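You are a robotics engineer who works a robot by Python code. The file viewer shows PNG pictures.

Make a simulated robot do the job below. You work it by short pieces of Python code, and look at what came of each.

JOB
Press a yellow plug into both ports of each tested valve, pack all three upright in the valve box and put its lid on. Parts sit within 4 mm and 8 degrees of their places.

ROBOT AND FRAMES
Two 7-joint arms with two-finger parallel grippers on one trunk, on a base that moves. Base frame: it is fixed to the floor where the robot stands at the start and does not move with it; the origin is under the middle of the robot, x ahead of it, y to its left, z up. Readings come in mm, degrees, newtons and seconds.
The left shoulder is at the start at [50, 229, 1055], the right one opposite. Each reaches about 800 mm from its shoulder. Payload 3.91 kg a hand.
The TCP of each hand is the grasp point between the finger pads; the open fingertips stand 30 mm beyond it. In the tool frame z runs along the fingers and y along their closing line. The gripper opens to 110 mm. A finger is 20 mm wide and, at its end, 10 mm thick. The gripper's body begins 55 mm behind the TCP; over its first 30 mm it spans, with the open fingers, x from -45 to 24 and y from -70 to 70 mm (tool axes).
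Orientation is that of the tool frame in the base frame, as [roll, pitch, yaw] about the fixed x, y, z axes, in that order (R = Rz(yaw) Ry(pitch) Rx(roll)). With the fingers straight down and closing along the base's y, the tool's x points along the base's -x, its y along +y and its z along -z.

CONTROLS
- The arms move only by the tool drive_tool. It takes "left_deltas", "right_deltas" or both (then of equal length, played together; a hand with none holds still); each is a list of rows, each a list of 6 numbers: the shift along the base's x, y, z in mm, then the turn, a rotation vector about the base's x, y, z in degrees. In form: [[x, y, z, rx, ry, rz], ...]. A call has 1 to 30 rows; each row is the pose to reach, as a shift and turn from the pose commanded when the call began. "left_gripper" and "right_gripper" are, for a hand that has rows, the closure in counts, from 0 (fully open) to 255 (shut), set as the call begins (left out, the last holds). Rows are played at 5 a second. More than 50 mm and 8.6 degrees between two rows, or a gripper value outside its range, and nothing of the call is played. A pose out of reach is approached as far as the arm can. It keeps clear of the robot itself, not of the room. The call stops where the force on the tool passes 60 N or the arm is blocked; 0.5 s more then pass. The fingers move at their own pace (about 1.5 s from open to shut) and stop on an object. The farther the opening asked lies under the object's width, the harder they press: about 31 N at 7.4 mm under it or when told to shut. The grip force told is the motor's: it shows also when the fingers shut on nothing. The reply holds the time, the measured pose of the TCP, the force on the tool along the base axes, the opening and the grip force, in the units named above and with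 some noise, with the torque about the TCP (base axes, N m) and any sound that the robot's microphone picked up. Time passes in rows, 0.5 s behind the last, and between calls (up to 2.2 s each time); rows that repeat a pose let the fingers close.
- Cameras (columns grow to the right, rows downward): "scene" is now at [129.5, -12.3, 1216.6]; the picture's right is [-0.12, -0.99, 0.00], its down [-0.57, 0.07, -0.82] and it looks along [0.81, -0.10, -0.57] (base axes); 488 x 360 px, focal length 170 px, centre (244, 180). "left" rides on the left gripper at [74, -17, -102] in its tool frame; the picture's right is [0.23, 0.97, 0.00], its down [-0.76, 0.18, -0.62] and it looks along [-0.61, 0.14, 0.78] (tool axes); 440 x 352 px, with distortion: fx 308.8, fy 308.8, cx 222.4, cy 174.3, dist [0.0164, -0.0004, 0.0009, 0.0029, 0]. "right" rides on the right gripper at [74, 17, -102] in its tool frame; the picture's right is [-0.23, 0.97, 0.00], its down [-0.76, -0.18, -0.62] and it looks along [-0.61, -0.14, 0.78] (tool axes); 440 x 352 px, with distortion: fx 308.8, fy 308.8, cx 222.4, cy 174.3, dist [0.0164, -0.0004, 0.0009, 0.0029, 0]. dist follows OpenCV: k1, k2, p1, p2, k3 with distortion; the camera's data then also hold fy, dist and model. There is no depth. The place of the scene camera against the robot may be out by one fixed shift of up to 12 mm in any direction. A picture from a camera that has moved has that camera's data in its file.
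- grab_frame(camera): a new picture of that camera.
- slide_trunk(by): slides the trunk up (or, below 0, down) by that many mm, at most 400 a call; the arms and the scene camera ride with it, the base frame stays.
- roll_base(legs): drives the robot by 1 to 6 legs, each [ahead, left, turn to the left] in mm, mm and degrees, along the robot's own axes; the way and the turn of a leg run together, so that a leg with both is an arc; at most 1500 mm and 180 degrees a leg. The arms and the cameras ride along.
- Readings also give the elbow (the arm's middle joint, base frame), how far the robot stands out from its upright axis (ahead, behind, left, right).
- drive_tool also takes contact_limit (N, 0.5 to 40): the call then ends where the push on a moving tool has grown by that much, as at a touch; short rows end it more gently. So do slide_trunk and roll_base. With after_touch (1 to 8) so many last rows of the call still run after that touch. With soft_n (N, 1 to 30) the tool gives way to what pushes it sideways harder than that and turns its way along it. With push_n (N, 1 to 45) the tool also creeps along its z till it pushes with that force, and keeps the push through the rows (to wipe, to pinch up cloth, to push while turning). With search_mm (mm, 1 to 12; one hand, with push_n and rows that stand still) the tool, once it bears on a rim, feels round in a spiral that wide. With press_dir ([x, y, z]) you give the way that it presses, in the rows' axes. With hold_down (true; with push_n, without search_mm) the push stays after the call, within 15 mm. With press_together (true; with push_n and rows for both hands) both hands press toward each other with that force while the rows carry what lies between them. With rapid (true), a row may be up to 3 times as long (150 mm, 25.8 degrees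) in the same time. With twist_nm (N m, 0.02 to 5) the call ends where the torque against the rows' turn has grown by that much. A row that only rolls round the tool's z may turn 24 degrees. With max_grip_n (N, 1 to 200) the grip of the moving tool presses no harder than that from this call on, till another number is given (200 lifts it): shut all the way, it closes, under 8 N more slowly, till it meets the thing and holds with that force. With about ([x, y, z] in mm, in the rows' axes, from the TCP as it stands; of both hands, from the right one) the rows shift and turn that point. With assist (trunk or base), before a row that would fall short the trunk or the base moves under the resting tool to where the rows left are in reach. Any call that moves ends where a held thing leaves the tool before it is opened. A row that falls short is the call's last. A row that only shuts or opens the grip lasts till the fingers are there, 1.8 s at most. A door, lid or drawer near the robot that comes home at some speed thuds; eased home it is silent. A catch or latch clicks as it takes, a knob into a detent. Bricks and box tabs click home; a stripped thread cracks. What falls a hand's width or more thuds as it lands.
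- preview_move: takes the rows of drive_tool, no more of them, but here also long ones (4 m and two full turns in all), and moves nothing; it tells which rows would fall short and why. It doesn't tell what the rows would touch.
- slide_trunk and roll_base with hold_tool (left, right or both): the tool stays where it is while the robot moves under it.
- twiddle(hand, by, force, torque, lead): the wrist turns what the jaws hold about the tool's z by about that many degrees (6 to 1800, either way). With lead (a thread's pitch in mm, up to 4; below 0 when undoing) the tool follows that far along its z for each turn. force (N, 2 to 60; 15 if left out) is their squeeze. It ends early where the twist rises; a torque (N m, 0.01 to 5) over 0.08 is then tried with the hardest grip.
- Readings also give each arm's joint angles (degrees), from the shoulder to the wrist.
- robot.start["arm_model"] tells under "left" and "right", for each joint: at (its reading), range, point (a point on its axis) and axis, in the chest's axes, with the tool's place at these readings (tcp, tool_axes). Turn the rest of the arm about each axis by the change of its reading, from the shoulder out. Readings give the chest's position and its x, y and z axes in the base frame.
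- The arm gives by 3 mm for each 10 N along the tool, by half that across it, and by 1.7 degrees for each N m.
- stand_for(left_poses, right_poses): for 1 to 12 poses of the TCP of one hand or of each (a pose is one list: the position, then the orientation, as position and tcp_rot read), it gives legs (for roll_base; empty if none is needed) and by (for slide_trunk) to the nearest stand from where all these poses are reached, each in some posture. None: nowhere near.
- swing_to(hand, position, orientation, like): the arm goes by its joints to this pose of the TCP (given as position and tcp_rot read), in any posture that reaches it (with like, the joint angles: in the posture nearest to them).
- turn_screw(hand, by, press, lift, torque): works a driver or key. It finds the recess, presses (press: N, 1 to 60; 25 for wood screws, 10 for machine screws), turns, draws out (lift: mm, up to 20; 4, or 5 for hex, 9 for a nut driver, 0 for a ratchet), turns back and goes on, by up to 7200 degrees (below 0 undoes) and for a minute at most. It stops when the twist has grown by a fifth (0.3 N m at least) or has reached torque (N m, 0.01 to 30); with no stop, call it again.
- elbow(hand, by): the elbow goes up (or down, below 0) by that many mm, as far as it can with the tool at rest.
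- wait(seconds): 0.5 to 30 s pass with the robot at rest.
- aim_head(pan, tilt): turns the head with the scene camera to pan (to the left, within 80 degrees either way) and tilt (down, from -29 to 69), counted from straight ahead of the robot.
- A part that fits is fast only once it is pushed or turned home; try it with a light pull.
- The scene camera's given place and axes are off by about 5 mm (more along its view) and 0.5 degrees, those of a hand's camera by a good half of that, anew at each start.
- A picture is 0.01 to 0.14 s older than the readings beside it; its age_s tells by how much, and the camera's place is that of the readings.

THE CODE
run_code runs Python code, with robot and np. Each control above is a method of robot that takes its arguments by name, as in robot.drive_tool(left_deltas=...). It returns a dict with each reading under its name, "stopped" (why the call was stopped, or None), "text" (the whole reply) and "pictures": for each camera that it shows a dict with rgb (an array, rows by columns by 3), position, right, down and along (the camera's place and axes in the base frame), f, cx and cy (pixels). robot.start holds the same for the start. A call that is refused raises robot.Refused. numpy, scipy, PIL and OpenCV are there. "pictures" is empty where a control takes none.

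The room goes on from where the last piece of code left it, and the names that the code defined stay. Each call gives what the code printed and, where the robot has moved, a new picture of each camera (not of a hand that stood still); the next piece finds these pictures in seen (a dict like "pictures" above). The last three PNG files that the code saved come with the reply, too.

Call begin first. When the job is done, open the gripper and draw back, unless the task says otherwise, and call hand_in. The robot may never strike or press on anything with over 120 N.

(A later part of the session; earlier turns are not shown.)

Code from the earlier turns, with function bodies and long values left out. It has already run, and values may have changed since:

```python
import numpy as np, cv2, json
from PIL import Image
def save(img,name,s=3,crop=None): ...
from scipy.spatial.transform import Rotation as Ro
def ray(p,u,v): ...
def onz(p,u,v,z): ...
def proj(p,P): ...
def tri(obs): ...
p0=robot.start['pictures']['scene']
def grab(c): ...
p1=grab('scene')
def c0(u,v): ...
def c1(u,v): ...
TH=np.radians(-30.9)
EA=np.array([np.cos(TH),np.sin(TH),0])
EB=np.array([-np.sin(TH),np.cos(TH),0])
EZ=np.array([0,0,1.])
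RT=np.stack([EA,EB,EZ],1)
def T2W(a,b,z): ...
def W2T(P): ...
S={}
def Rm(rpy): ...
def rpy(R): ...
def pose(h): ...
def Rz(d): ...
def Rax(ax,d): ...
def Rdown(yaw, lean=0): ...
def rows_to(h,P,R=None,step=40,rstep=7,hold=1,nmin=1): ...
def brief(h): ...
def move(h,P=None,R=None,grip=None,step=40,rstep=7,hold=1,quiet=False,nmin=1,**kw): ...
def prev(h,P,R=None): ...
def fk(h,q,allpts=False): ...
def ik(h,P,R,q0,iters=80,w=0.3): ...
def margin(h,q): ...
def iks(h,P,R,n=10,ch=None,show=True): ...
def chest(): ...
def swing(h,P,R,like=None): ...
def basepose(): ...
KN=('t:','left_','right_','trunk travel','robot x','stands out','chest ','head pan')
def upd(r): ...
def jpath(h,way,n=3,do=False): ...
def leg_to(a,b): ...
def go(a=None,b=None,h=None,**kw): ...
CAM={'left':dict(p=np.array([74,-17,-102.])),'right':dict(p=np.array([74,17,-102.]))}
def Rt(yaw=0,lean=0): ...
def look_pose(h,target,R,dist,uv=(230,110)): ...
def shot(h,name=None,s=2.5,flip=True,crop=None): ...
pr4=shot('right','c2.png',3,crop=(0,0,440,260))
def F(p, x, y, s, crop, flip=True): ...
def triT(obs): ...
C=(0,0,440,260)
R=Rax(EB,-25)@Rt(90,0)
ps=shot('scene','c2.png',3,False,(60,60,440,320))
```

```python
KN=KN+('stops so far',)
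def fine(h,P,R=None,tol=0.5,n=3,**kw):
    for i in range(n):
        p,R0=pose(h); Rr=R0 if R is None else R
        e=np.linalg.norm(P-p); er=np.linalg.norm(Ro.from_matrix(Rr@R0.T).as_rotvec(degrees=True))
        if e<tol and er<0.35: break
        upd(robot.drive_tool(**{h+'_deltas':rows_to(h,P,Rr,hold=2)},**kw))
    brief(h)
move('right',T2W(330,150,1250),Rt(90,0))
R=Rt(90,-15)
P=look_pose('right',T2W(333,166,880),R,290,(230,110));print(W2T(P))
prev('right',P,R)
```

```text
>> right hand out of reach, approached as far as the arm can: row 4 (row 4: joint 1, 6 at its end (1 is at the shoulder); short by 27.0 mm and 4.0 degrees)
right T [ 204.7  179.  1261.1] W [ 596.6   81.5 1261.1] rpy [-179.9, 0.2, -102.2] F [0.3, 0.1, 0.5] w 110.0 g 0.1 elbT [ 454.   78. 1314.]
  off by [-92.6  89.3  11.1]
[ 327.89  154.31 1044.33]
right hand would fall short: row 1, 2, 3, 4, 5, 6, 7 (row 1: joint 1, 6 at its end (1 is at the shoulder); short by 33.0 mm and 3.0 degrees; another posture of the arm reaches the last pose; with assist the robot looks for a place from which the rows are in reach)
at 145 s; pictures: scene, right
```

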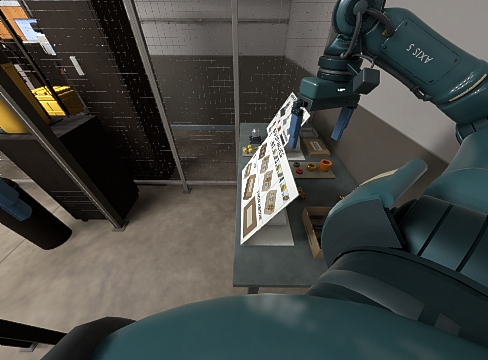

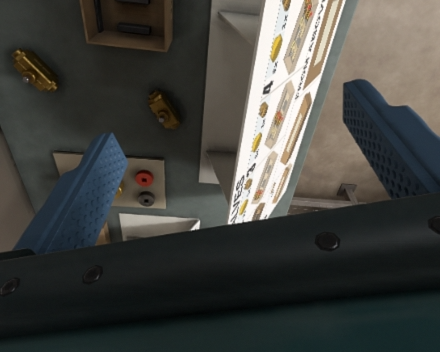

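```python
print(S['right_joint angles'])
def chest_at(a,b,h,z=1279): return T2W(a,b,z),Rz(h+np.degrees(TH))
def evalposes(h,base,poses,q0=None):
    c,Rc=chest_at(*base)
    for n,P,R in poses:
        best=None
        for q7 in (-120,0,120):
            q,ep,er=ik(h,Rc.T@(P-c),Rc.T@R,[100,45,-80,100,-70,90,q7] if q0 is None else q0,50)
            if ep<2 and er<1 and (best is None or margin(h,q)>margin(h,best)): best=q
        if best is None: print('  ',n,'none',round(ep))
        else: print('  ',n,best.round(0),'m',round(margin(h,best)),'elb',W2T(c+Rc@fk(h,best,True)[2][3]).round(0))
poses=[('box',T2W(333,166,900),Rt(0)),('boxhi',T2W(333,166,1030),Rt(0)),('v1',T2W(498,67,895),Rt(0)),('v2',T2W(492,320,895),Rt(-55)),('v3',T2W(287,369,895),Rt(-55)),('v3b',T2W(287,369,895),Rt(125)),('over',T2W(250,166,1200),Rt(60))]
for base in [(56,-290,125),(60,-275,105),(80,-275,90)]:
    print(base); evalposes('right',base,poses)
```

```text
[167.5, 85.9, -134.9, 119.9, -68.9, 115.4, -126.8]
(56, -290, 125)
   box [  31.  102.  -82.  115. -104.   41.  -35.] m 29 elb [ 479.   40. 1321.]
   boxhi [ 51. 118. -78. 126. -89.  61. -46.] m 18 elb [ 502.  -36. 1364.]
   v1 [  26.  115. -108.  108.  -66.   11.  -87.] m 32 elb [ 483.    3. 1378.]
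   v2 [ 38.  88. -82.  58. -64.  53. -39.] m 56 elb [ 457.   76. 1258.]
   v3 [ 55.  73. -81.  68. -90.  64.  -6.] m 51 elb [ 400.  124. 1219.]
   v3b none 0
   over [ 44. 115. -32. 127. -67.  91. -93.] m 17 elb [ 490.  -14. 1378.]
(60, -275, 105)
   box [  51.   75.  -81.  109. -110.   66.  -38.] m 35 elb [ 533.  -17. 1220.]
   boxhi [ 69.  83. -79. 119. -97.  82. -39.] m 25 elb [ 550.  -38. 1263.]
   v1 [ 31. 102. -82. 110. -99.  39. -61.] m 34 elb [ 570. -108. 1319.]
   v2 [ 61.  61. -83.  50. -88.  67. -33.] m 48 elb [ 483.   43. 1201.]
   v3 [ 69.  40. -89.  49. -94.  70. -10.] m 45 elb [ 387.  105. 1189.]
   v3b [ 67.  40. -84.  50. -97.  71. 170.] m 2 elb [ 387.  103. 1183.]
   over [114.  68. -96. 117. -75. 100. -85.] m 15 elb [ 508.   23. 1332.]
(80, -275, 90)
   box [  66.   51.  -92.   97. -109.   72.  -40.] m 43 elb [ 536.  -32. 1191.]
   boxhi [ 85.  56. -95. 107. -95.  83. -38.] m 32 elb [ 554.  -34. 1261.]
   v1 [  47.   80.  -80.  106. -107.   62.  -60.] m 38 elb [ 611. -169. 1232.]
   v2 [ 70.  28. -86.  21. -91.  71. -42.] m 19 elb [ 437.   41. 1182.]
   v3 none 17
   v3b none 18
   over [ 114.   42. -101.  103.  -71.   92.  -90.] m 23 elb [ 500.   -0. 1376.]
at 145 s; pictures: none, as the robot has not moved
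```

```python
move('right',T2W(96,230,1240),Rt(115,5)); print(S['right_joint angles'])
go(h=110)
go(45,-280)
brief('right')
prev('right',T2W(330,200,1160),Rt(90,0))
```

```text
right T [  99.7  231.1 1239.7] W [ 533.2  180.1 1239.7] rpy [179.8, 5.0, -96.0] F [0.1, -0.2, 0.1] w 110.0 g 0.1 elbT [ 386.  119. 1384.]
  off by [ 3.7 -1.  -0.3]
[141.9, 66.6, -124.3, 110.7, -71.1, 93.6, -130.7]
base [  57.4 -290.4  109.9] [227.2, -244.0, 79.0] [452.0, 295.0, 495.0, 577.0]
base [  44.3 -280.3  109.9] [222.0, -226.8, 78.9] [451.0, 295.0, 495.0, 577.0]
right T [ 222.4  211.3 1240.4] W [ 628.4  100.1 1240.4] rpy [179.7, 5.0, -111.3] F [0.0, -1.2, -0.3] w 110.0 g 0.1 elbT [ 473.   27. 1386.]
every row is in reach
at 149 s; pictures: scene, right, left
```

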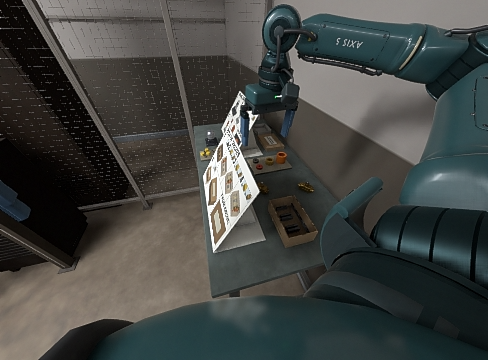

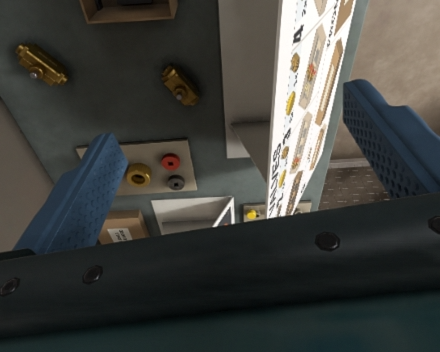

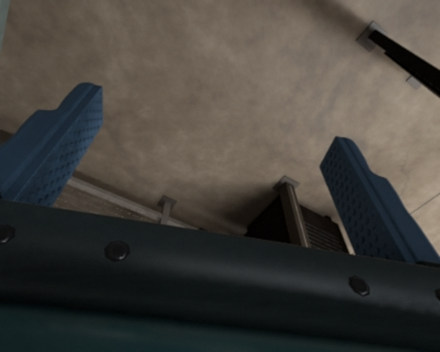

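```python
move('right',T2W(330,200,1160),Rt(90,0))
R=Rt(90,-18)
P=look_pose('right',T2W(333,166,880),R,270,(230,110));print(W2T(P))
move('right',P,R,hold=2);print(S['right_joint angles'])
pb1=shot('right','c1.png',4,crop=(90,0,380,230))
```

```text
right T [ 329.8  199.7 1162.9] W [ 714.5   35.  1162.9] rpy [-180.0, 0.3, -121.0] F [0.8, -0.1, -0.3] w 110.0 g 0.0 elbT [ 522.  -25. 1294.]
[ 329.48  165.85 1025.  ]
right T [ 329.9  165.  1024.8] W [ 696.8    5.2 1024.8] rpy [179.9, -18.2, -120.8] F [0.2, 0.0, 0.1] w 110.0 g 0.1 elbT [ 511.    1. 1287.]
[115.7, 83.1, -131.3, 106.7, -79.3, 87.7, -139.2]
at 153 s; pictures: scene, right, c1.png
```

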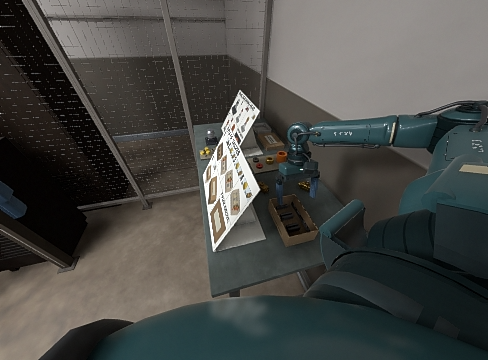

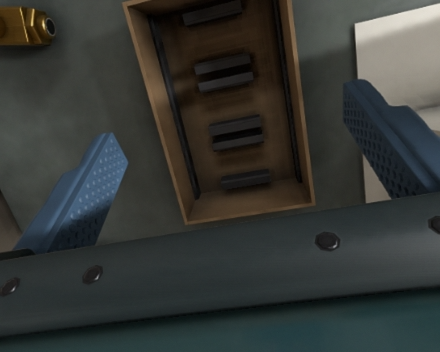

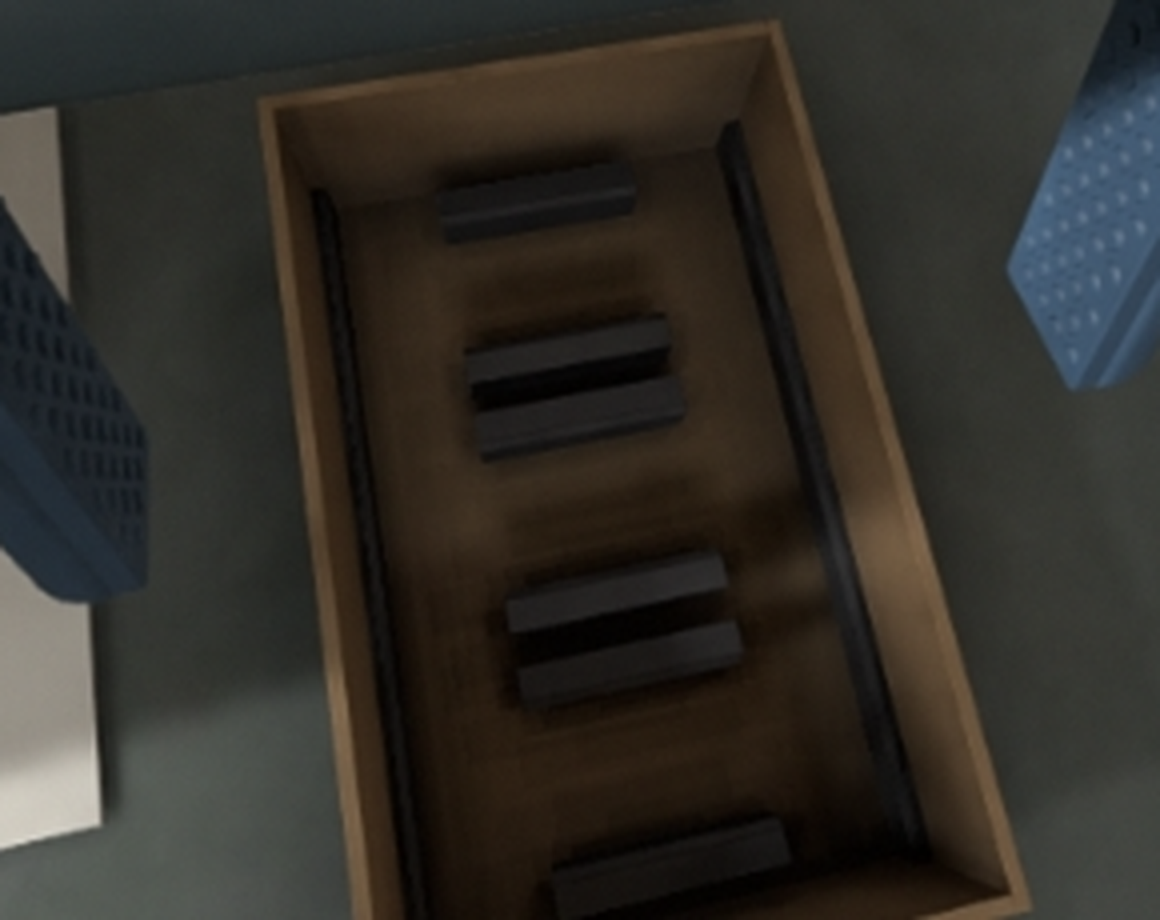

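```python
def wall_line(p,us,v0,v1):
    g=p['rgb'].astype(float).mean(2); out=[]
    for u in us:
        col=g[v0:v1,u-1:u+2].mean(1); d=np.diff(col); i=np.argmin(d)
        w=np.clip(-d[max(i-2,0):i+3],0,None); vv=(w*np.arange(max(i-2,0),max(i-2,0)+len(w))).sum()/w.sum()+.5+v0
        o,dd=ray(p,u,vv); o=W2T(o); dd=dd@RT; out.append((o[0],o[2],dd[2]/dd[0]))
    return np.array(out)
L=[wall_line(p0,[130,180,230,400,450],60,110),wall_line(p1,[170,220,270,370,470],70,180)]
print(L)
A=np.vstack(L); M=np.c_[A[:,2],-np.ones(len(A))]; y=A[:,2]*A[:,0]-A[:,1]
print(np.linalg.lstsq(M,y,rcond=None)[0])
```

```text
[array([[-147.92, 1216.6 ,   -0.32],
       [-147.92, 1216.6 ,   -0.08],
       [-147.92, 1216.6 ,   -0.09],
       [-147.92, 1216.6 ,   -0.09],
       [-147.92, 1216.6 ,   -0.09]]), array([[-163.29, 1427.9 ,   -0.61],
       [-163.29, 1427.9 ,   -0.36],
       [-163.29, 1427.9 ,   -0.36],
       [-163.29, 1427.9 ,   -0.36],
       [-163.29, 1427.9 ,   -0.36]])]
[ 344.75 1185.34]
at 153 s; pictures: none, as the robot has not moved
```

```python
A=np.vstack([L[0][1:],L[1][1:]]); M=np.c_[A[:,2],-np.ones(len(A))]; y=A[:,2]*A[:,0]-A[:,1]
print(np.linalg.lstsq(M,y,rcond=None)[0])
move('right',T2W(370,180,1040),Rt(70,0))
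go(10,-280)
R=Rt(0,0)
P=look_pose('right',T2W(333,166,880),R,270,(230,120));print(W2T(P))
R=Rt(0,-15)
P=look_pose('right',T2W(333,166,880),R,260,(230,120));print(W2T(P), W2T(P+R@CAM['right']['p']))
prev('right',P,R)
```

```text
[ 604.76 1151.76]
right T [ 368.7  183.4 1038.5] W [ 739.5    1.  1038.5] rpy [-179.9, 0.0, -140.8] F [0.1, -0.7, 0.4] w 110.0 g 0.0 elbT [ 538.  -63. 1262.]
  off by [ 0.6  3.6 -1.5]
base [   9.7 -280.   109.9] [193.2, -212.9, 79.2] [452.0, 295.0, 495.0, 597.0]
[ 280.77  171.19 1013.94]
[ 319.49  170.34 1013.2 ] [ 273.89  188.16 1132.22]
every row is in reach
at 155 s; pictures: scene, right, left
```

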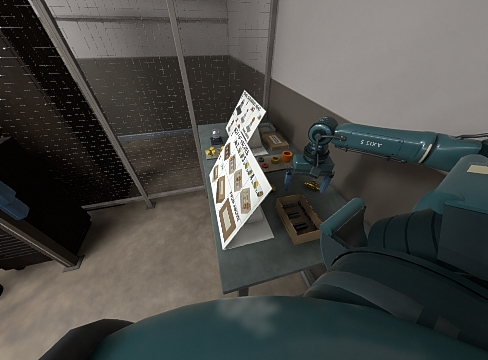

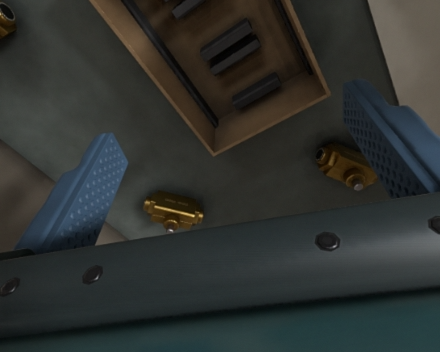

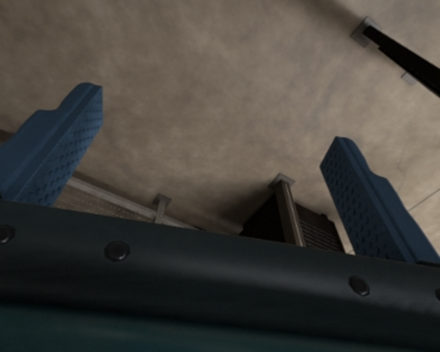

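```python
move('right',P,R,hold=2);print(S['right_joint angles'])
pb2=shot('right','c1.png',3.5,crop=(60,0,440,230))
R=Rt(0,0)
move('right',T2W(325,166,990),R,hold=2);print(S['right_joint angles'])
pb3=shot('right','c2.png',3.5,crop=(60,0,440,230))
```

```text
right T [ 318.   170.5 1012.1] W [ 689.4   16.  1012.1] rpy [-179.9, -14.7, 149.1] F [0.4, -0.4, -0.4] w 110.0 g 0.0 elbT [ 511.  -88. 1258.]
[110.6, 101.5, -123.5, 112.5, -85.8, 71.8, -60.4]
right T [326.9 167.  990.9] W [695.3   8.4 990.9] rpy [179.8, -0.3, 149.2] F [0.0, 0.8, 0.2] w 110.0 g 0.1 elbT [ 506.  -62. 1263.]
[106.0, 96.3, -124.6, 116.1, -99.8, 73.7, -48.5]
at 159 s; pictures: scene, right, c1.png, c2.png
```

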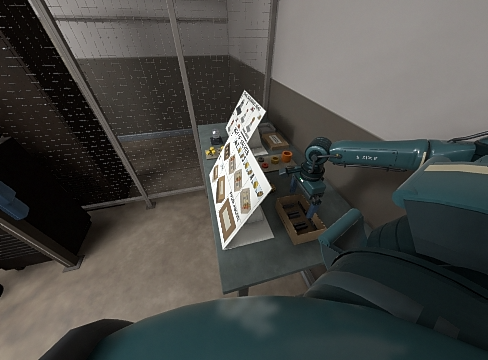

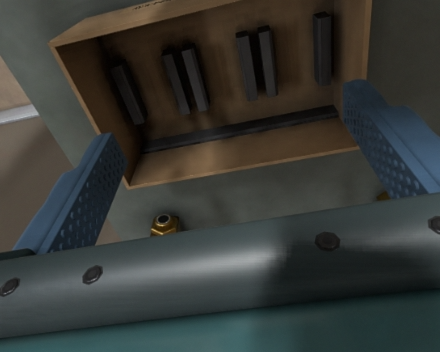

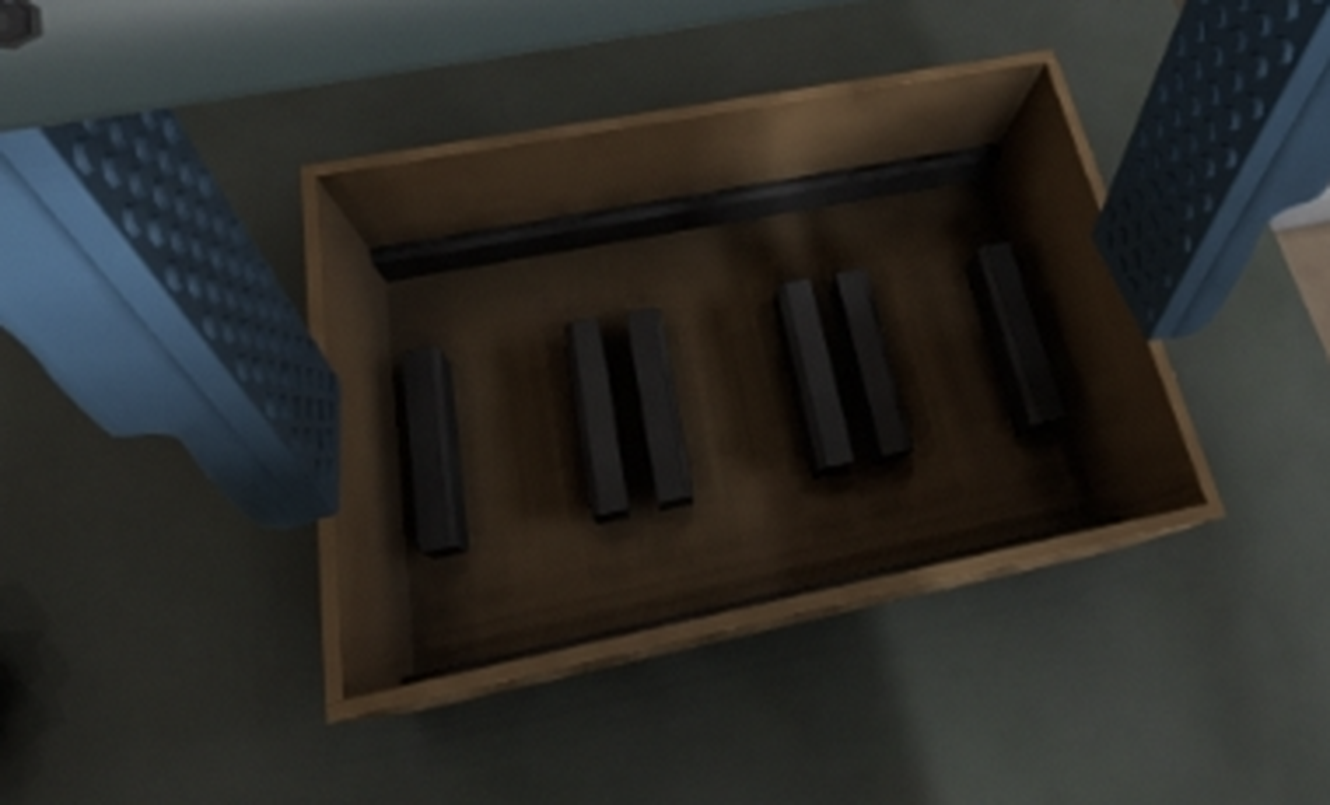

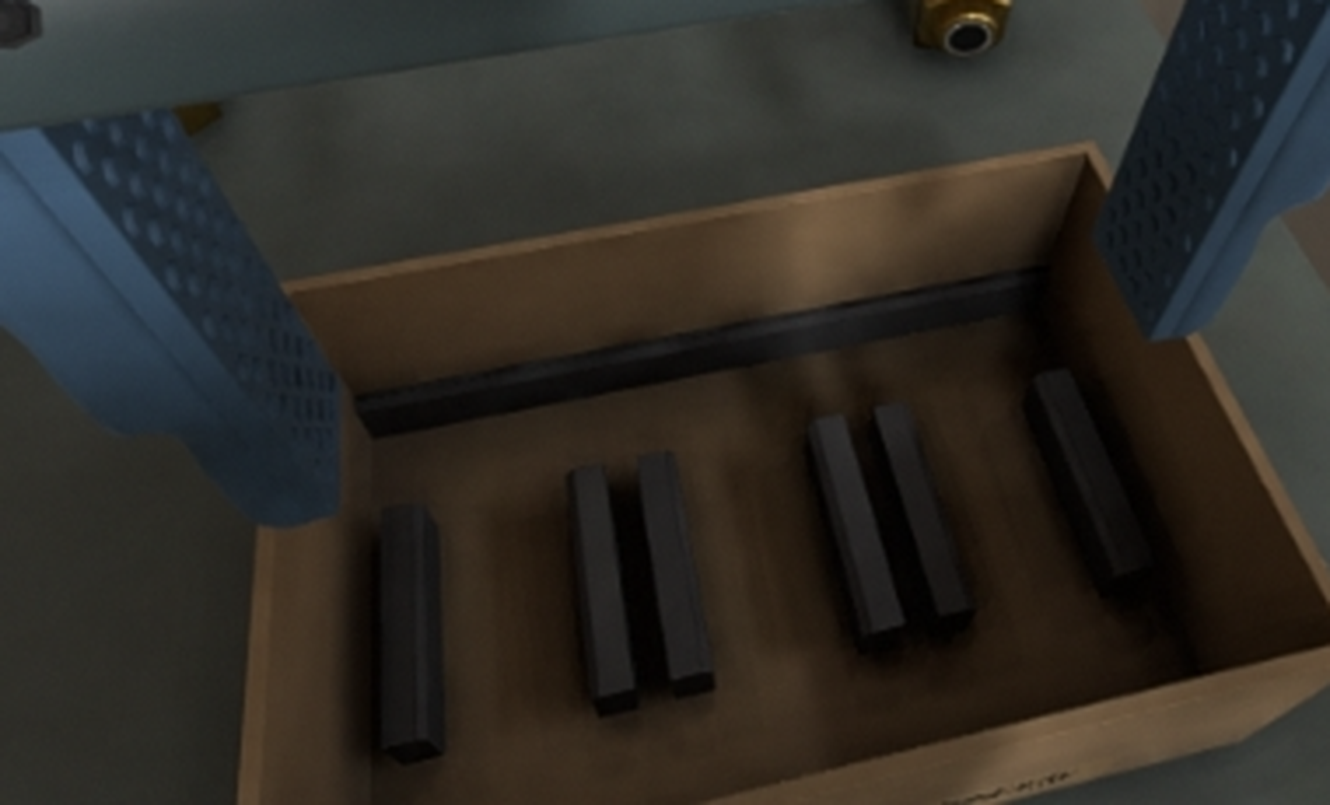

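```python
C2=(60,0,440,230); C1=(90,0,380,230)
f1=lambda x,y:F(pb1,x,y,4,C1); f2=lambda x,y:F(pb2,x,y,3.5,C2); f3=lambda x,y:F(pb3,x,y,3.5,C2)
print('farR',triT([f1(1030,908),f2(1053,50),f3(1093,140)]))
print('farL',triT([f1(778,19),f2(302,166)]))
print('nearL',triT([f1(258,99),f2(328,722)]))
print('nearR',triT([f2(1225,514),F(pr4,984,518,3,C)]))
print('rib2 near bottom',triT([f2(596,521),f3(599,716)]),triT([f2(627,516),f3(637,709)]))
print('rib3 near bottom',triT([f2(660,509),f3(673,698)]),triT([f2(692,504),f3(715,690)]))
print('rib2 far top',triT([f2(572,322),f3(573,467),f1(682,378)]),triT([f2(597,318),f3(604,463)]))
print('rib4 far top',triT([f2(783,283),f3(813,419)]),triT([f2(809,279),f3(842,414)]))
for z in (920,923):
    print([W2T(onz(*f2(x,y),z)).round(1) for x,y in [(1053,50),(302,166),(328,722),(1225,514)]])
    print([W2T(onz(*f2(x,y),z)).round(1) for x,y in [(1046,64),(317,177),(343,698),(1205,503)]])
```

```text
farR (array([388.3,  77.4, 913. ]), np.float64(2.8))
farL (array([389.4, 249.6, 913.6]), np.float64(1.3))
nearL (array([279.4, 251.4, 911.5]), np.float64(1.5))
nearR (array([279. ,  77.9, 911.3]), np.float64(0.4))
rib2 near bottom (array([311.9, 204.4, 857. ]), np.float64(0.8)) (array([311.6, 196.9, 855.9]), np.float64(0.7))
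rib3 near bottom (array([310.8, 189.1, 861.3]), np.float64(1.1)) (array([310.7, 181. , 859.3]), np.float64(0.6))
rib2 far top (array([365.3, 199.1, 847.6]), np.float64(9.8)) (array([356.7, 195.5, 874.9]), np.float64(0.4))
rib4 far top (array([356.8, 148.9, 874.1]), np.float64(0.8)) (array([356.7, 142.2, 873.7]), np.float64(0.8))
[array([385.,  81., 920.]), array([387. , 248.6, 920. ]), array([280.1, 249.7, 920. ]), array([278.8,  82. , 920. ])]
[array([381.7,  83.8, 920. ]), array([383.9, 245.8, 920. ]), array([283.3, 247.1, 920. ]), array([281.6,  85.1, 920. ])]
[array([383.4,  82.5, 923. ]), array([385.4, 247.8, 923. ]), array([280. , 248.9, 923. ]), array([278.7,  83.5, 923. ])]
[array([380.2,  85.3, 923. ]), array([382.3, 245. , 923. ]), array([283.1, 246.2, 923. ]), array([281.5,  86.5, 923. ])]
at 159 s; pictures: none, as the robot has not moved
```

```python
def hand_pts(h,w=110):
    s=1 if h=='right' else -1
    pts=[]
    for sy in(-1,1):
        for x in(-10,10):
            for z,t in((30,10),(5,11),(-25,18),(-55,22)):
                pts+= [(x,sy*w/2,z),(x,sy*(w/2+t),z)]
    for x in(-45,-10,24):
        for y in(-70,-35,0,35,70):
            for z in(-55,-85): pts.append((x,y,z))
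    for x in(-45,40):
        for y in(-72,0,72): pts.append((x,y,-125))
    for x in(60,88,115):
        for y in(-12,17,46):
            for z in(-88,-118,-148): pts.append((x,s*y,z))
    for a in np.arange(0,360,45):
        for z in(-150,-190,-235): pts.append((52*np.cos(np.radians(a)),52*np.sin(np.radians(a)),z))
    return np.array(pts,float)
def d_box(p,lo,hi):
    d=np.maximum(np.array(lo)-p,p-np.array(hi)); return np.linalg.norm(np.maximum(d,0),axis=1)+np.minimum(d.max(1),0)
def d_prism(p,poly,b0,b1):
    q=p[:,[0,2]]; poly=np.array(poly,float); ds=[];ins=np.ones(len(p),bool)
    for i in range(len(poly)):
        A,B=poly[i],poly[(i+1)%len(poly)]; t=np.clip((q-A)@(B-A)/((B-A)@(B-A)),0,1)
        ds.append(np.linalg.norm(q-A-t[:,None]*(B-A),axis=1)); ins&=((B-A)[0]*(q-A)[:,1]-(B-A)[1]*(q-A)[:,0])<=0
    d2=np.min(ds,0)*np.where(ins,-1,1); db=np.maximum(b0-p[:,1],p[:,1]-b1)
    return np.hypot(np.maximum(d2,0),np.maximum(db,0))+np.minimum(np.maximum(d2,db),0)
OBS={'table':lambda p:d_box(p,(0,3,800),(595,1205,859)),'wall':lambda p:604-p[:,0],
 'card1':lambda p:d_prism(p,[(24,859),(178,1120),(185,859)],119,560),'card2':lambda p:d_prism(p,[(203,859),(363,1122),(370,859)],660,1070),
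 'box':lambda p:d_box(p,(279,77,859),(390,251,913)),'parts':lambda p:d_box(p,(330,520,859),(545,620,925)),'deburr':lambda p:d_box(p,(90,830,859),(180,940,935)),'plugs':lambda p:d_box(p,(25,690,859),(200,785,890))}
def clear(h,P,R,w=110,skip=()):
    p=W2T(P+hand_pts(h,w)@R.T); d={k:f(p).min() for k,f in OBS.items() if k not in skip}; k=min(d,key=d.get); return round(float(d[k]),1),k
def clear_path(h,P,R,w=110,skip=(),start=None):
    p,R0=start or pose(h); rv=Ro.from_matrix(R@R0.T).as_rotvec()
    return min(clear(h,p+(P-p)*s,Ro.from_rotvec(rv*s).as_matrix()@R0,w,skip) for s in np.linspace(0.05,1,20))
def arm_clear(h):
    P,R=pose(h); w=W2T(P-190*R[:,2]); e=W2T(S[h+'_elbow']); p=np.array([w+(e-w)*s for s in np.linspace(0,1,12)])
    d={k:f(p).min()-55 for k,f in OBS.items()}; k=min(d,key=d.get); return round(float(d[k]),1),k
def smove(h,P,R=None,minc=15,w=None,skip=(),**kw):
    if R is None: R=pose(h)[1]
    c=clear_path(h,P,R,S[h+'_width'] if w is None else w,skip)
    if c[0]<minc: raise Exception(f'clearance {c}')
    t=robot.preview_move(**{h+'_deltas':rows_to(h,P,R,hold=0)})['text']
    if 'every row' not in t: raise Exception(t)
    r=move(h,P,R,**kw); print('   clear',c,'arm',arm_clear(h),S[h+'_joint angles']); return r
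upd(robot.wait(seconds=0.5))
for h in CAM:
    ps_=[]
    for i in range(3):
        upd(robot.wait(seconds=0.5)); p=grab(h); P,R=pose(h); ps_.append(R.T@(p['position']-P))
    print(np.array(ps_), R.T@np.stack([p['right'],p['down'],p['along']],1), p['position'],p['right'])
smove('right',T2W(330,200,1160),Rt(60,0))
smove('right',T2W(230,220,1230),Rt(80,0))
```

```text
[[  74.08  -16.65 -102.21]
 [  74.08  -16.65 -102.21]
 [  74.08  -16.65 -102.21]] [[ 0.23 -0.76 -0.61]
 [ 0.97  0.18  0.14]
 [ 0.   -0.62  0.78]] [  96.6  144.2 1360.5] [-1.   -0.02  0.  ]
[[  73.12   18.9  -101.73]
 [  73.07   18.81 -101.73]
 [  73.12   18.9  -101.73]] [[-0.23 -0.76 -0.6 ]
 [ 0.97 -0.18 -0.14]
 [ 0.   -0.62  0.78]] [ 642.7   61.5 1093.3] [ 0.69  0.72 -0.  ]
right T [ 329.9  199.6 1161.8] W [ 714.6   34.8 1161.8] rpy [180.0, 0.3, -151.1] F [0.0, -1.3, -0.4] w 110.0 g 0.0 elbT [ 497.  -40. 1281.]
   clear (27.3, 'card1') arm (51.8, 'wall') [114.8, 92.1, -101.0, 110.4, -86.1, 103.2, -111.1]
right T [ 229.5  218.2 1228.6] W [ 638.   102.4 1228.6] rpy [179.8, -0.2, -130.9] F [0.1, 0.1, 0.1] w 110.0 g 0.1 elbT [ 452.   34. 1334.]
   clear (58.9, 'card1') arm (97.5, 'wall') [121.7, 73.2, -101.8, 105.8, -75.8, 105.3, -116.5]
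at 166 s; pictures: scene, right
```

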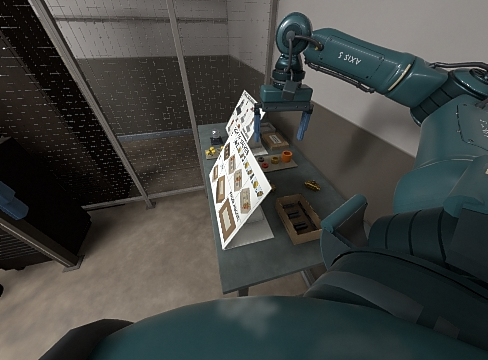

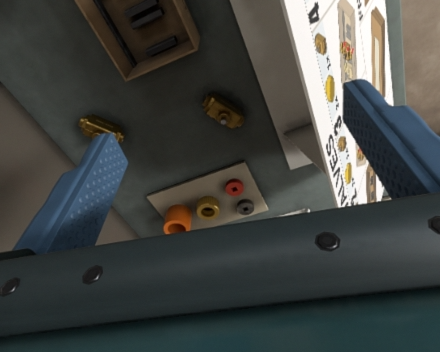

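```python
def local_pose(x,y,z,yaw=0,lean=0):
    c,Rc=chest(); return np.array([*(c+Rc@np.array([x,y,0]))[:2],z]),Rc@Rdown(yaw,lean)
smove('right',*local_pose(420,-200,1240,0,5))
def to_front(a=-330,b=400):
    go(-330,-270); go(h=0); go(-340,b); go(a,b)
to_front(-380,350)
brief('left');brief('right')
```

```text
right T [  55.   184.  1237.4] W [ 470.7  162.6 1237.4] rpy [-179.7, 4.8, -101.0] F [0.2, 0.3, 0.4] w 110.0 g 0.0 elbT [ 349.  106. 1378.]
   clear (80.1, 'card1') arm (200.4, 'wall') [117.4, 48.8, -96.1, 109.3, -72.6, 95.7, -119.6]
base [-333.1 -272.1  109.8] [-92.7, -30.0, 78.8] [461.0, 295.0, 495.0, 512.0]
base [-332.9 -272.1    2.7] [-97.5, -27.8, -27.9] [461.0, 295.0, 494.0, 513.0]
base [-344.6  364.1    3.3] [219.5, 525.6, -27.6] [461.0, 295.0, 495.0, 512.0]
base [-381.7  349.4    3.4] [182.9, 527.3, -27.4] [460.0, 295.0, 494.0, 513.0]
left T [  12.7  551.7 1259. ] W [ 623.2  499.9 1259. ] rpy [180.0, -0.2, 151.3] F [0.0, 0.5, -0.2] w 109.8 g 0.1 elbT [-143.  796. 1375.]
right T [  52.7  175.2 1238.4] W [ 464.2  156.3 1238.4] rpy [-179.9, 4.8, 152.5] F [-0.2, -0.5, 0.0] w 110.0 g 0.1 elbT [-110.  -85. 1379.]
at 183 s; pictures: scene, right, left
```

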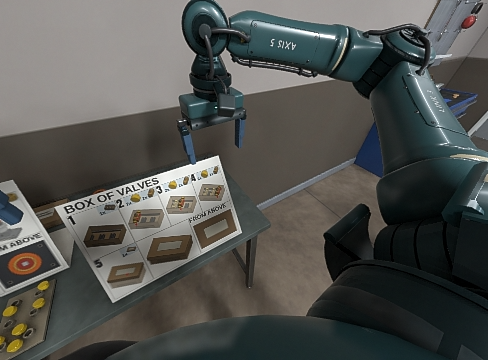

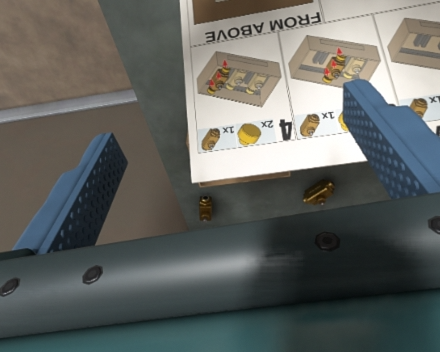

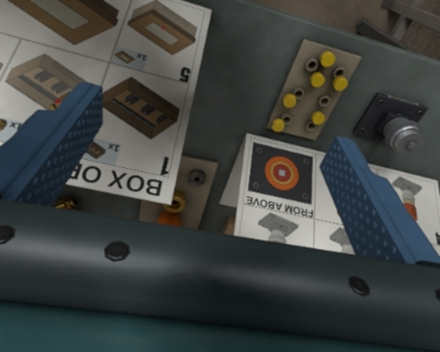

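```python
upd(robot.aim_head(pan=0,tilt=40))
smove('left',T2W(0,780,1240),Rt(0,5))
CAM['left']['p']=np.array([74,-17,-102.]);CAM['right']['p']=np.array([74,17,-102.])
CAL={'left':[],'right':[]}
def snap(h,name=None,s=2.5,flip=True,crop=None):
    upd(robot.wait(seconds=0.5)); p=shot(h,name,s,flip,crop); p['P'],p['R']=pose(h); p['q']=S[h+'_joint angles']; p['h']=h; p['w']=S[h+'_width']; return p
NC=(-0.863*EA+0.505*EZ)
def calviews(h,views,tgt):
    for roll,yaw,lean,dist in views:
        R=Rz(yaw)@Rax(EB,-lean)@Rax(NC,roll)@Rt(0,33)
        P=look_pose(h,tgt,R,dist)
        try:
            smove(h,P,R,minc=25,quiet=True); CAL[h].append(snap(h))
        except Exception as e: print((roll,yaw,lean,dist),str(e)[:150])
calviews('right',[(0,0,0,250),(0,25,-15,260),(0,-25,-15,260),(0,0,-35,300),(-45,0,-20,270),(-90,0,-15,270),(-90,20,0,270),(-130,0,-10,280),(-170,0,-5,280),(-170,15,15,280),(-90,0,-20,300),(-20,0,-15,330)],T2W(125,330,1030))
print(len(CAL['right']))
def sheet(ps,name,n=4):
    ims=[p['rgb'] for p in ps]
    while len(ims)%n: ims.append(np.zeros_like(ims[0]))
    Image.fromarray(np.vstack([np.hstack(ims[i:i+n]) for i in range(0,len(ims),n)])).save(name)
sheet(CAL['right'],'a.png')
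```

```text
left T [  -0.2  781.  1240. ] W [ 729.9  703.2 1240. ] rpy [180.0, 4.9, 149.1] F [0.4, 1.0, -0.4] w 109.8 g 0.1 elbT [-277.  882. 1314.]
   clear (186.3, 'card1') arm (371.9, 'card1') [111.1, 76.5, -87.0, 103.0, -81.7, 107.1, -155.4]
  off by [-2.7  0.1 -2.6]
   clear (93.5, 'card1') arm (240.8, 'card1') [106.3, 20.9, -107.2, 125.4, -115.9, 82.6, -68.2]
  off by [2.7 0.8 1.7]
   clear (68.4, 'card1') arm (215.1, 'card1') [108.5, 33.8, -102.0, 116.8, -92.9, 73.2, -117.6]
   clear (65.8, 'card1') arm (212.1, 'card1') [109.3, 11.7, -102.9, 101.0, -88.9, 85.9, -64.1]
   clear (66.6, 'card1') arm (230.7, 'card1') [106.9, 19.9, -93.2, 90.1, -72.0, 93.0, -106.3]
  off by [-2.1  2.2  1. ]
   clear (86.0, 'card1') arm (227.2, 'card1') [104.9, 38.7, -97.5, 122.2, -98.3, 65.6, -51.3]
   clear (88.5, 'card1') arm (246.0, 'card1') [89.6, 47.1, -95.4, 139.9, -142.2, 65.7, 7.8]
   clear (90.5, 'card1') arm (215.3, 'card1') [77.1, 67.4, -100.1, 141.0, -165.1, 32.6, -11.6]
(-130, 0, -10, 280) right hand would fall short: row 3, 4, 5, 6, 7, 8 (row 3: joint 4, 5 at its end (1 is at the shoulder); short by 6.0 mm and 7.0 degrees; the last pose
(-170, 0, -5, 280) right hand would fall short: row 4, 5, 6, 7, 8, 9, 10, 11, 12, 13, 14 (row 4: joint 4, 5 at its end (1 is at the shoulder); short by 3.0 mm and 3.0 de
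(-170, 15, 15, 280) right hand would fall short: row 12 (row 12: the arm would meet the robot's body; short by 3.0 mm and 3.0 degrees; another posture of the arm reaches 
   clear (104.4, 'card1') arm (264.4, 'card1') [93.8, 48.2, -89.6, 139.5, -127.1, 66.4, 4.1]
   clear (111.7, 'card1') arm (290.9, 'card1') [110.9, 30.0, -92.0, 124.1, -90.4, 80.8, -64.9]
9
at 208 s; pictures: scene, right, left, a.png
```

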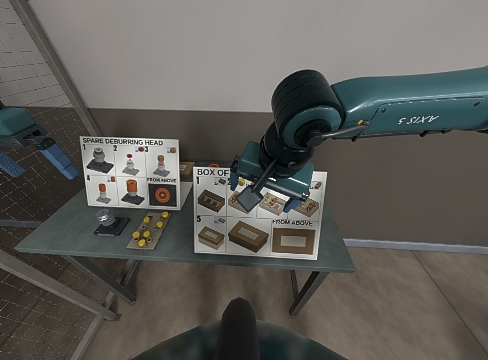

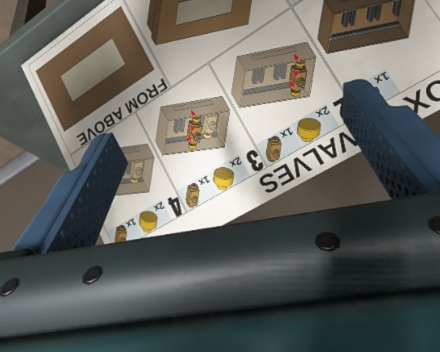

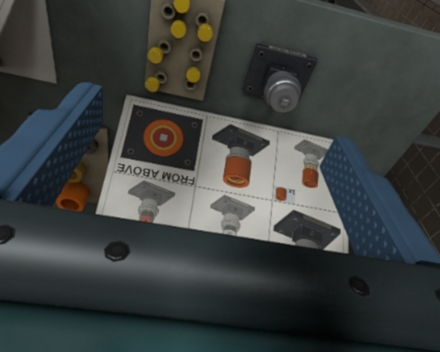

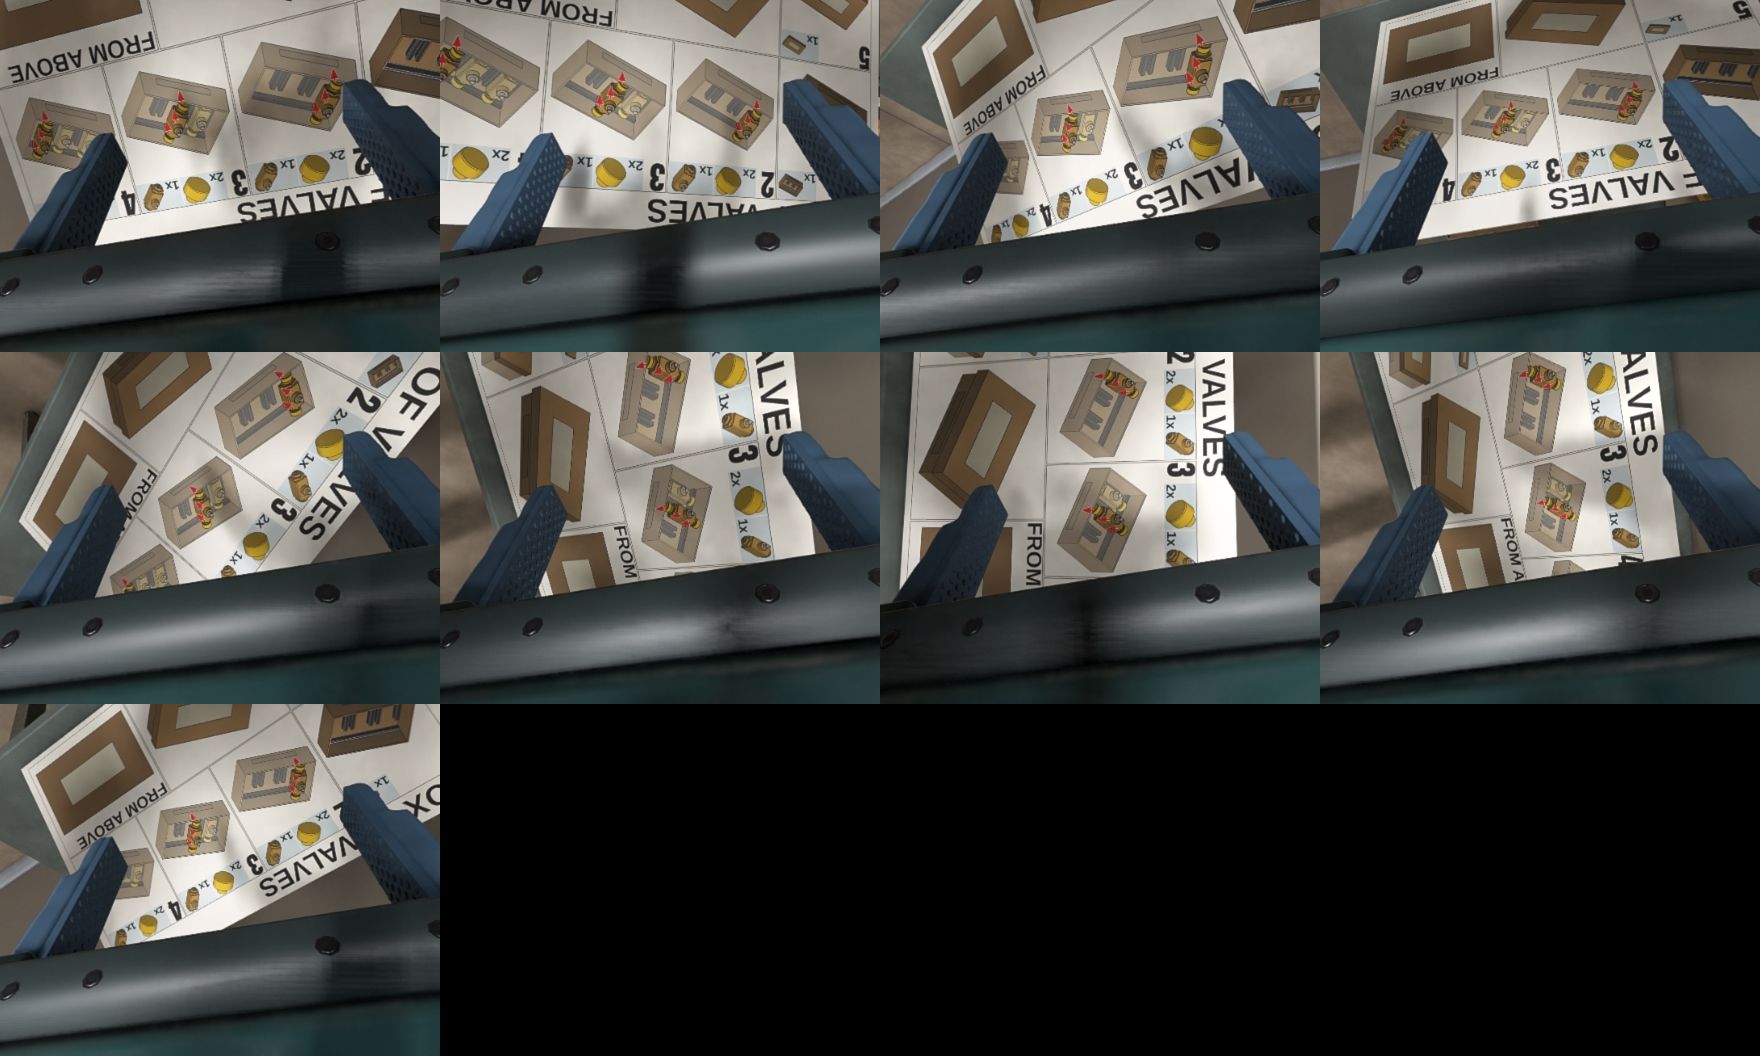

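```python
go(-520,350)
calviews('right',[(-90,0,-10,280),(-130,0,0,280),(-170,0,10,280),(-175,-15,25,280),(-120,0,0,300),(-45,0,-10,300),(0,0,-15,300)],T2W(125,330,1030))
smove('right',*local_pose(420,-330,1240,0,5))
calviews('left',[(0,0,0,250),(0,-25,-15,260),(0,15,-15,260),(0,0,-30,300),(45,0,-20,270),(90,0,-15,270),(90,-20,0,270),(130,0,0,280),(170,0,10,280),(175,15,25,280),(120,0,0,300),(45,0,-10,300),(0,0,-15,330)],T2W(125,380,1030))
print(len(CAL['right']),len(CAL['left']))
sheet(CAL['left'],'a.png')
```

```text
base [-520.5  350.9    3.4] [62.1, 601.5, -27.5] [445.0, 295.0, 585.0, 423.0]
   clear (109.6, 'card1') arm (263.5, 'card1') [82.7, 44.6, -88.7, 117.1, -140.5, 52.0, -10.6]
(-130, 0, 0, 280) right hand would fall short: row 3, 4, 5, 6 (row 3: joint 5 at its end (1 is at the shoulder); short by 3.0 mm and 3.0 degrees; another posture of the
(-170, 0, 10, 280) right hand would fall short: row 4, 5, 6, 7, 8, 9, 10, 11, 12 (row 4: joint 5 at its end (1 is at the shoulder); short by 8.0 mm and 8.0 degrees; anot
(-175, -15, 25, 280) right hand would fall short: row 3, 4, 5, 6, 7, 8, 9, 10, 11, 12, 13, 14 (row 3: joint 5 at its end (1 is at the shoulder); short by 9.0 mm and 6.0 de
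(-120, 0, 0, 300) right hand would fall short: row 3, 4, 5 (row 3: joint 5 at its end (1 is at the shoulder); short by 4.0 mm and 3.0 degrees; another posture of the ar
   clear (111.1, 'card1') arm (271.8, 'card1') [100.7, 35.5, -96.6, 106.6, -106.7, 61.6, -62.3]
   clear (129.6, 'card1') arm (262.4, 'card1') [107.4, 18.5, -100.6, 86.5, -90.1, 80.1, -108.9]
right T [ -82.2   44.2 1238.8] W [ 281.2  113.1 1238.8] rpy [-179.6, 5.2, 152.7] F [-0.5, 0.4, 1.4] w 110.0 g 0.0 elbT [-316. -145. 1343.]
   clear (139.9, 'card1') arm (366.2, 'card1') [119.6, 66.9, -98.0, 106.9, -77.0, 101.1, -139.5]
   clear (92.2, 'card1') arm (240.5, 'card1') [94.7, 12.0, -96.9, 88.9, -117.8, 75.9, -101.0]
  off by [-1.2 -2.5 -1.6]
   clear (71.5, 'card1') arm (216.5, 'card1') [95.8, 14.5, -90.7, 74.8, -94.7, 77.1, -147.3]
   clear (70.7, 'card1') arm (216.8, 'card1') [97.9, -1.0, -94.0, 61.3, -98.5, 85.4, -105.8]
   clear (76.8, 'card1') arm (237.5, 'card1') [100.5, -6.9, -87.4, 38.2, -86.6, 96.8, -137.7]
   clear (81.0, 'card1') arm (224.2, 'card1') [92.2, 19.0, -84.2, 78.8, -95.2, 70.4, -84.6]
  off by [ 0.3 -2.9 -1.6]
   clear (83.1, 'card1') arm (241.1, 'card1') [81.9, 33.1, -82.1, 102.3, -124.9, 51.9, -26.4]
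   clear (85.2, 'card1') arm (212.6, 'card1') [78.2, 46.3, -88.1, 104.0, -109.4, 22.6, -64.4]
(130, 0, 0, 280) left hand would fall short: row 7, 8 (row 7: joint 5 at its end (1 is at the shoulder); short by 4.0 mm and 5.0 degrees; another posture of the arm re
(170, 0, 10, 280) left hand would fall short: row 10, 11, 12, 13 (row 10: the arm would meet the robot's body; short by 9.0 mm and 9.0 degrees; another posture of the a
(175, 15, 25, 280) left hand would fall short: row 9, 10, 11, 12, 13, 14, 15 (row 9: the arm would meet the robot's body; short by 6.0 mm and 4.0 degrees; another postur
(120, 0, 0, 300) left hand would fall short: row 7 (row 7: joint 5 at its end (1 is at the shoulder); short by 9.0 mm and 8.0 degrees; another posture of the arm reach
   clear (101.5, 'card1') arm (270.8, 'card1') [100.8, 25.7, -94.3, 97.8, -102.2, 60.9, -69.2]
   clear (129.2, 'card1') arm (291.4, 'card1') [108.6, 8.1, -96.0, 80.1, -88.2, 83.4, -111.2]
12 9
at 241 s; pictures: scene, right, left, a.png
```

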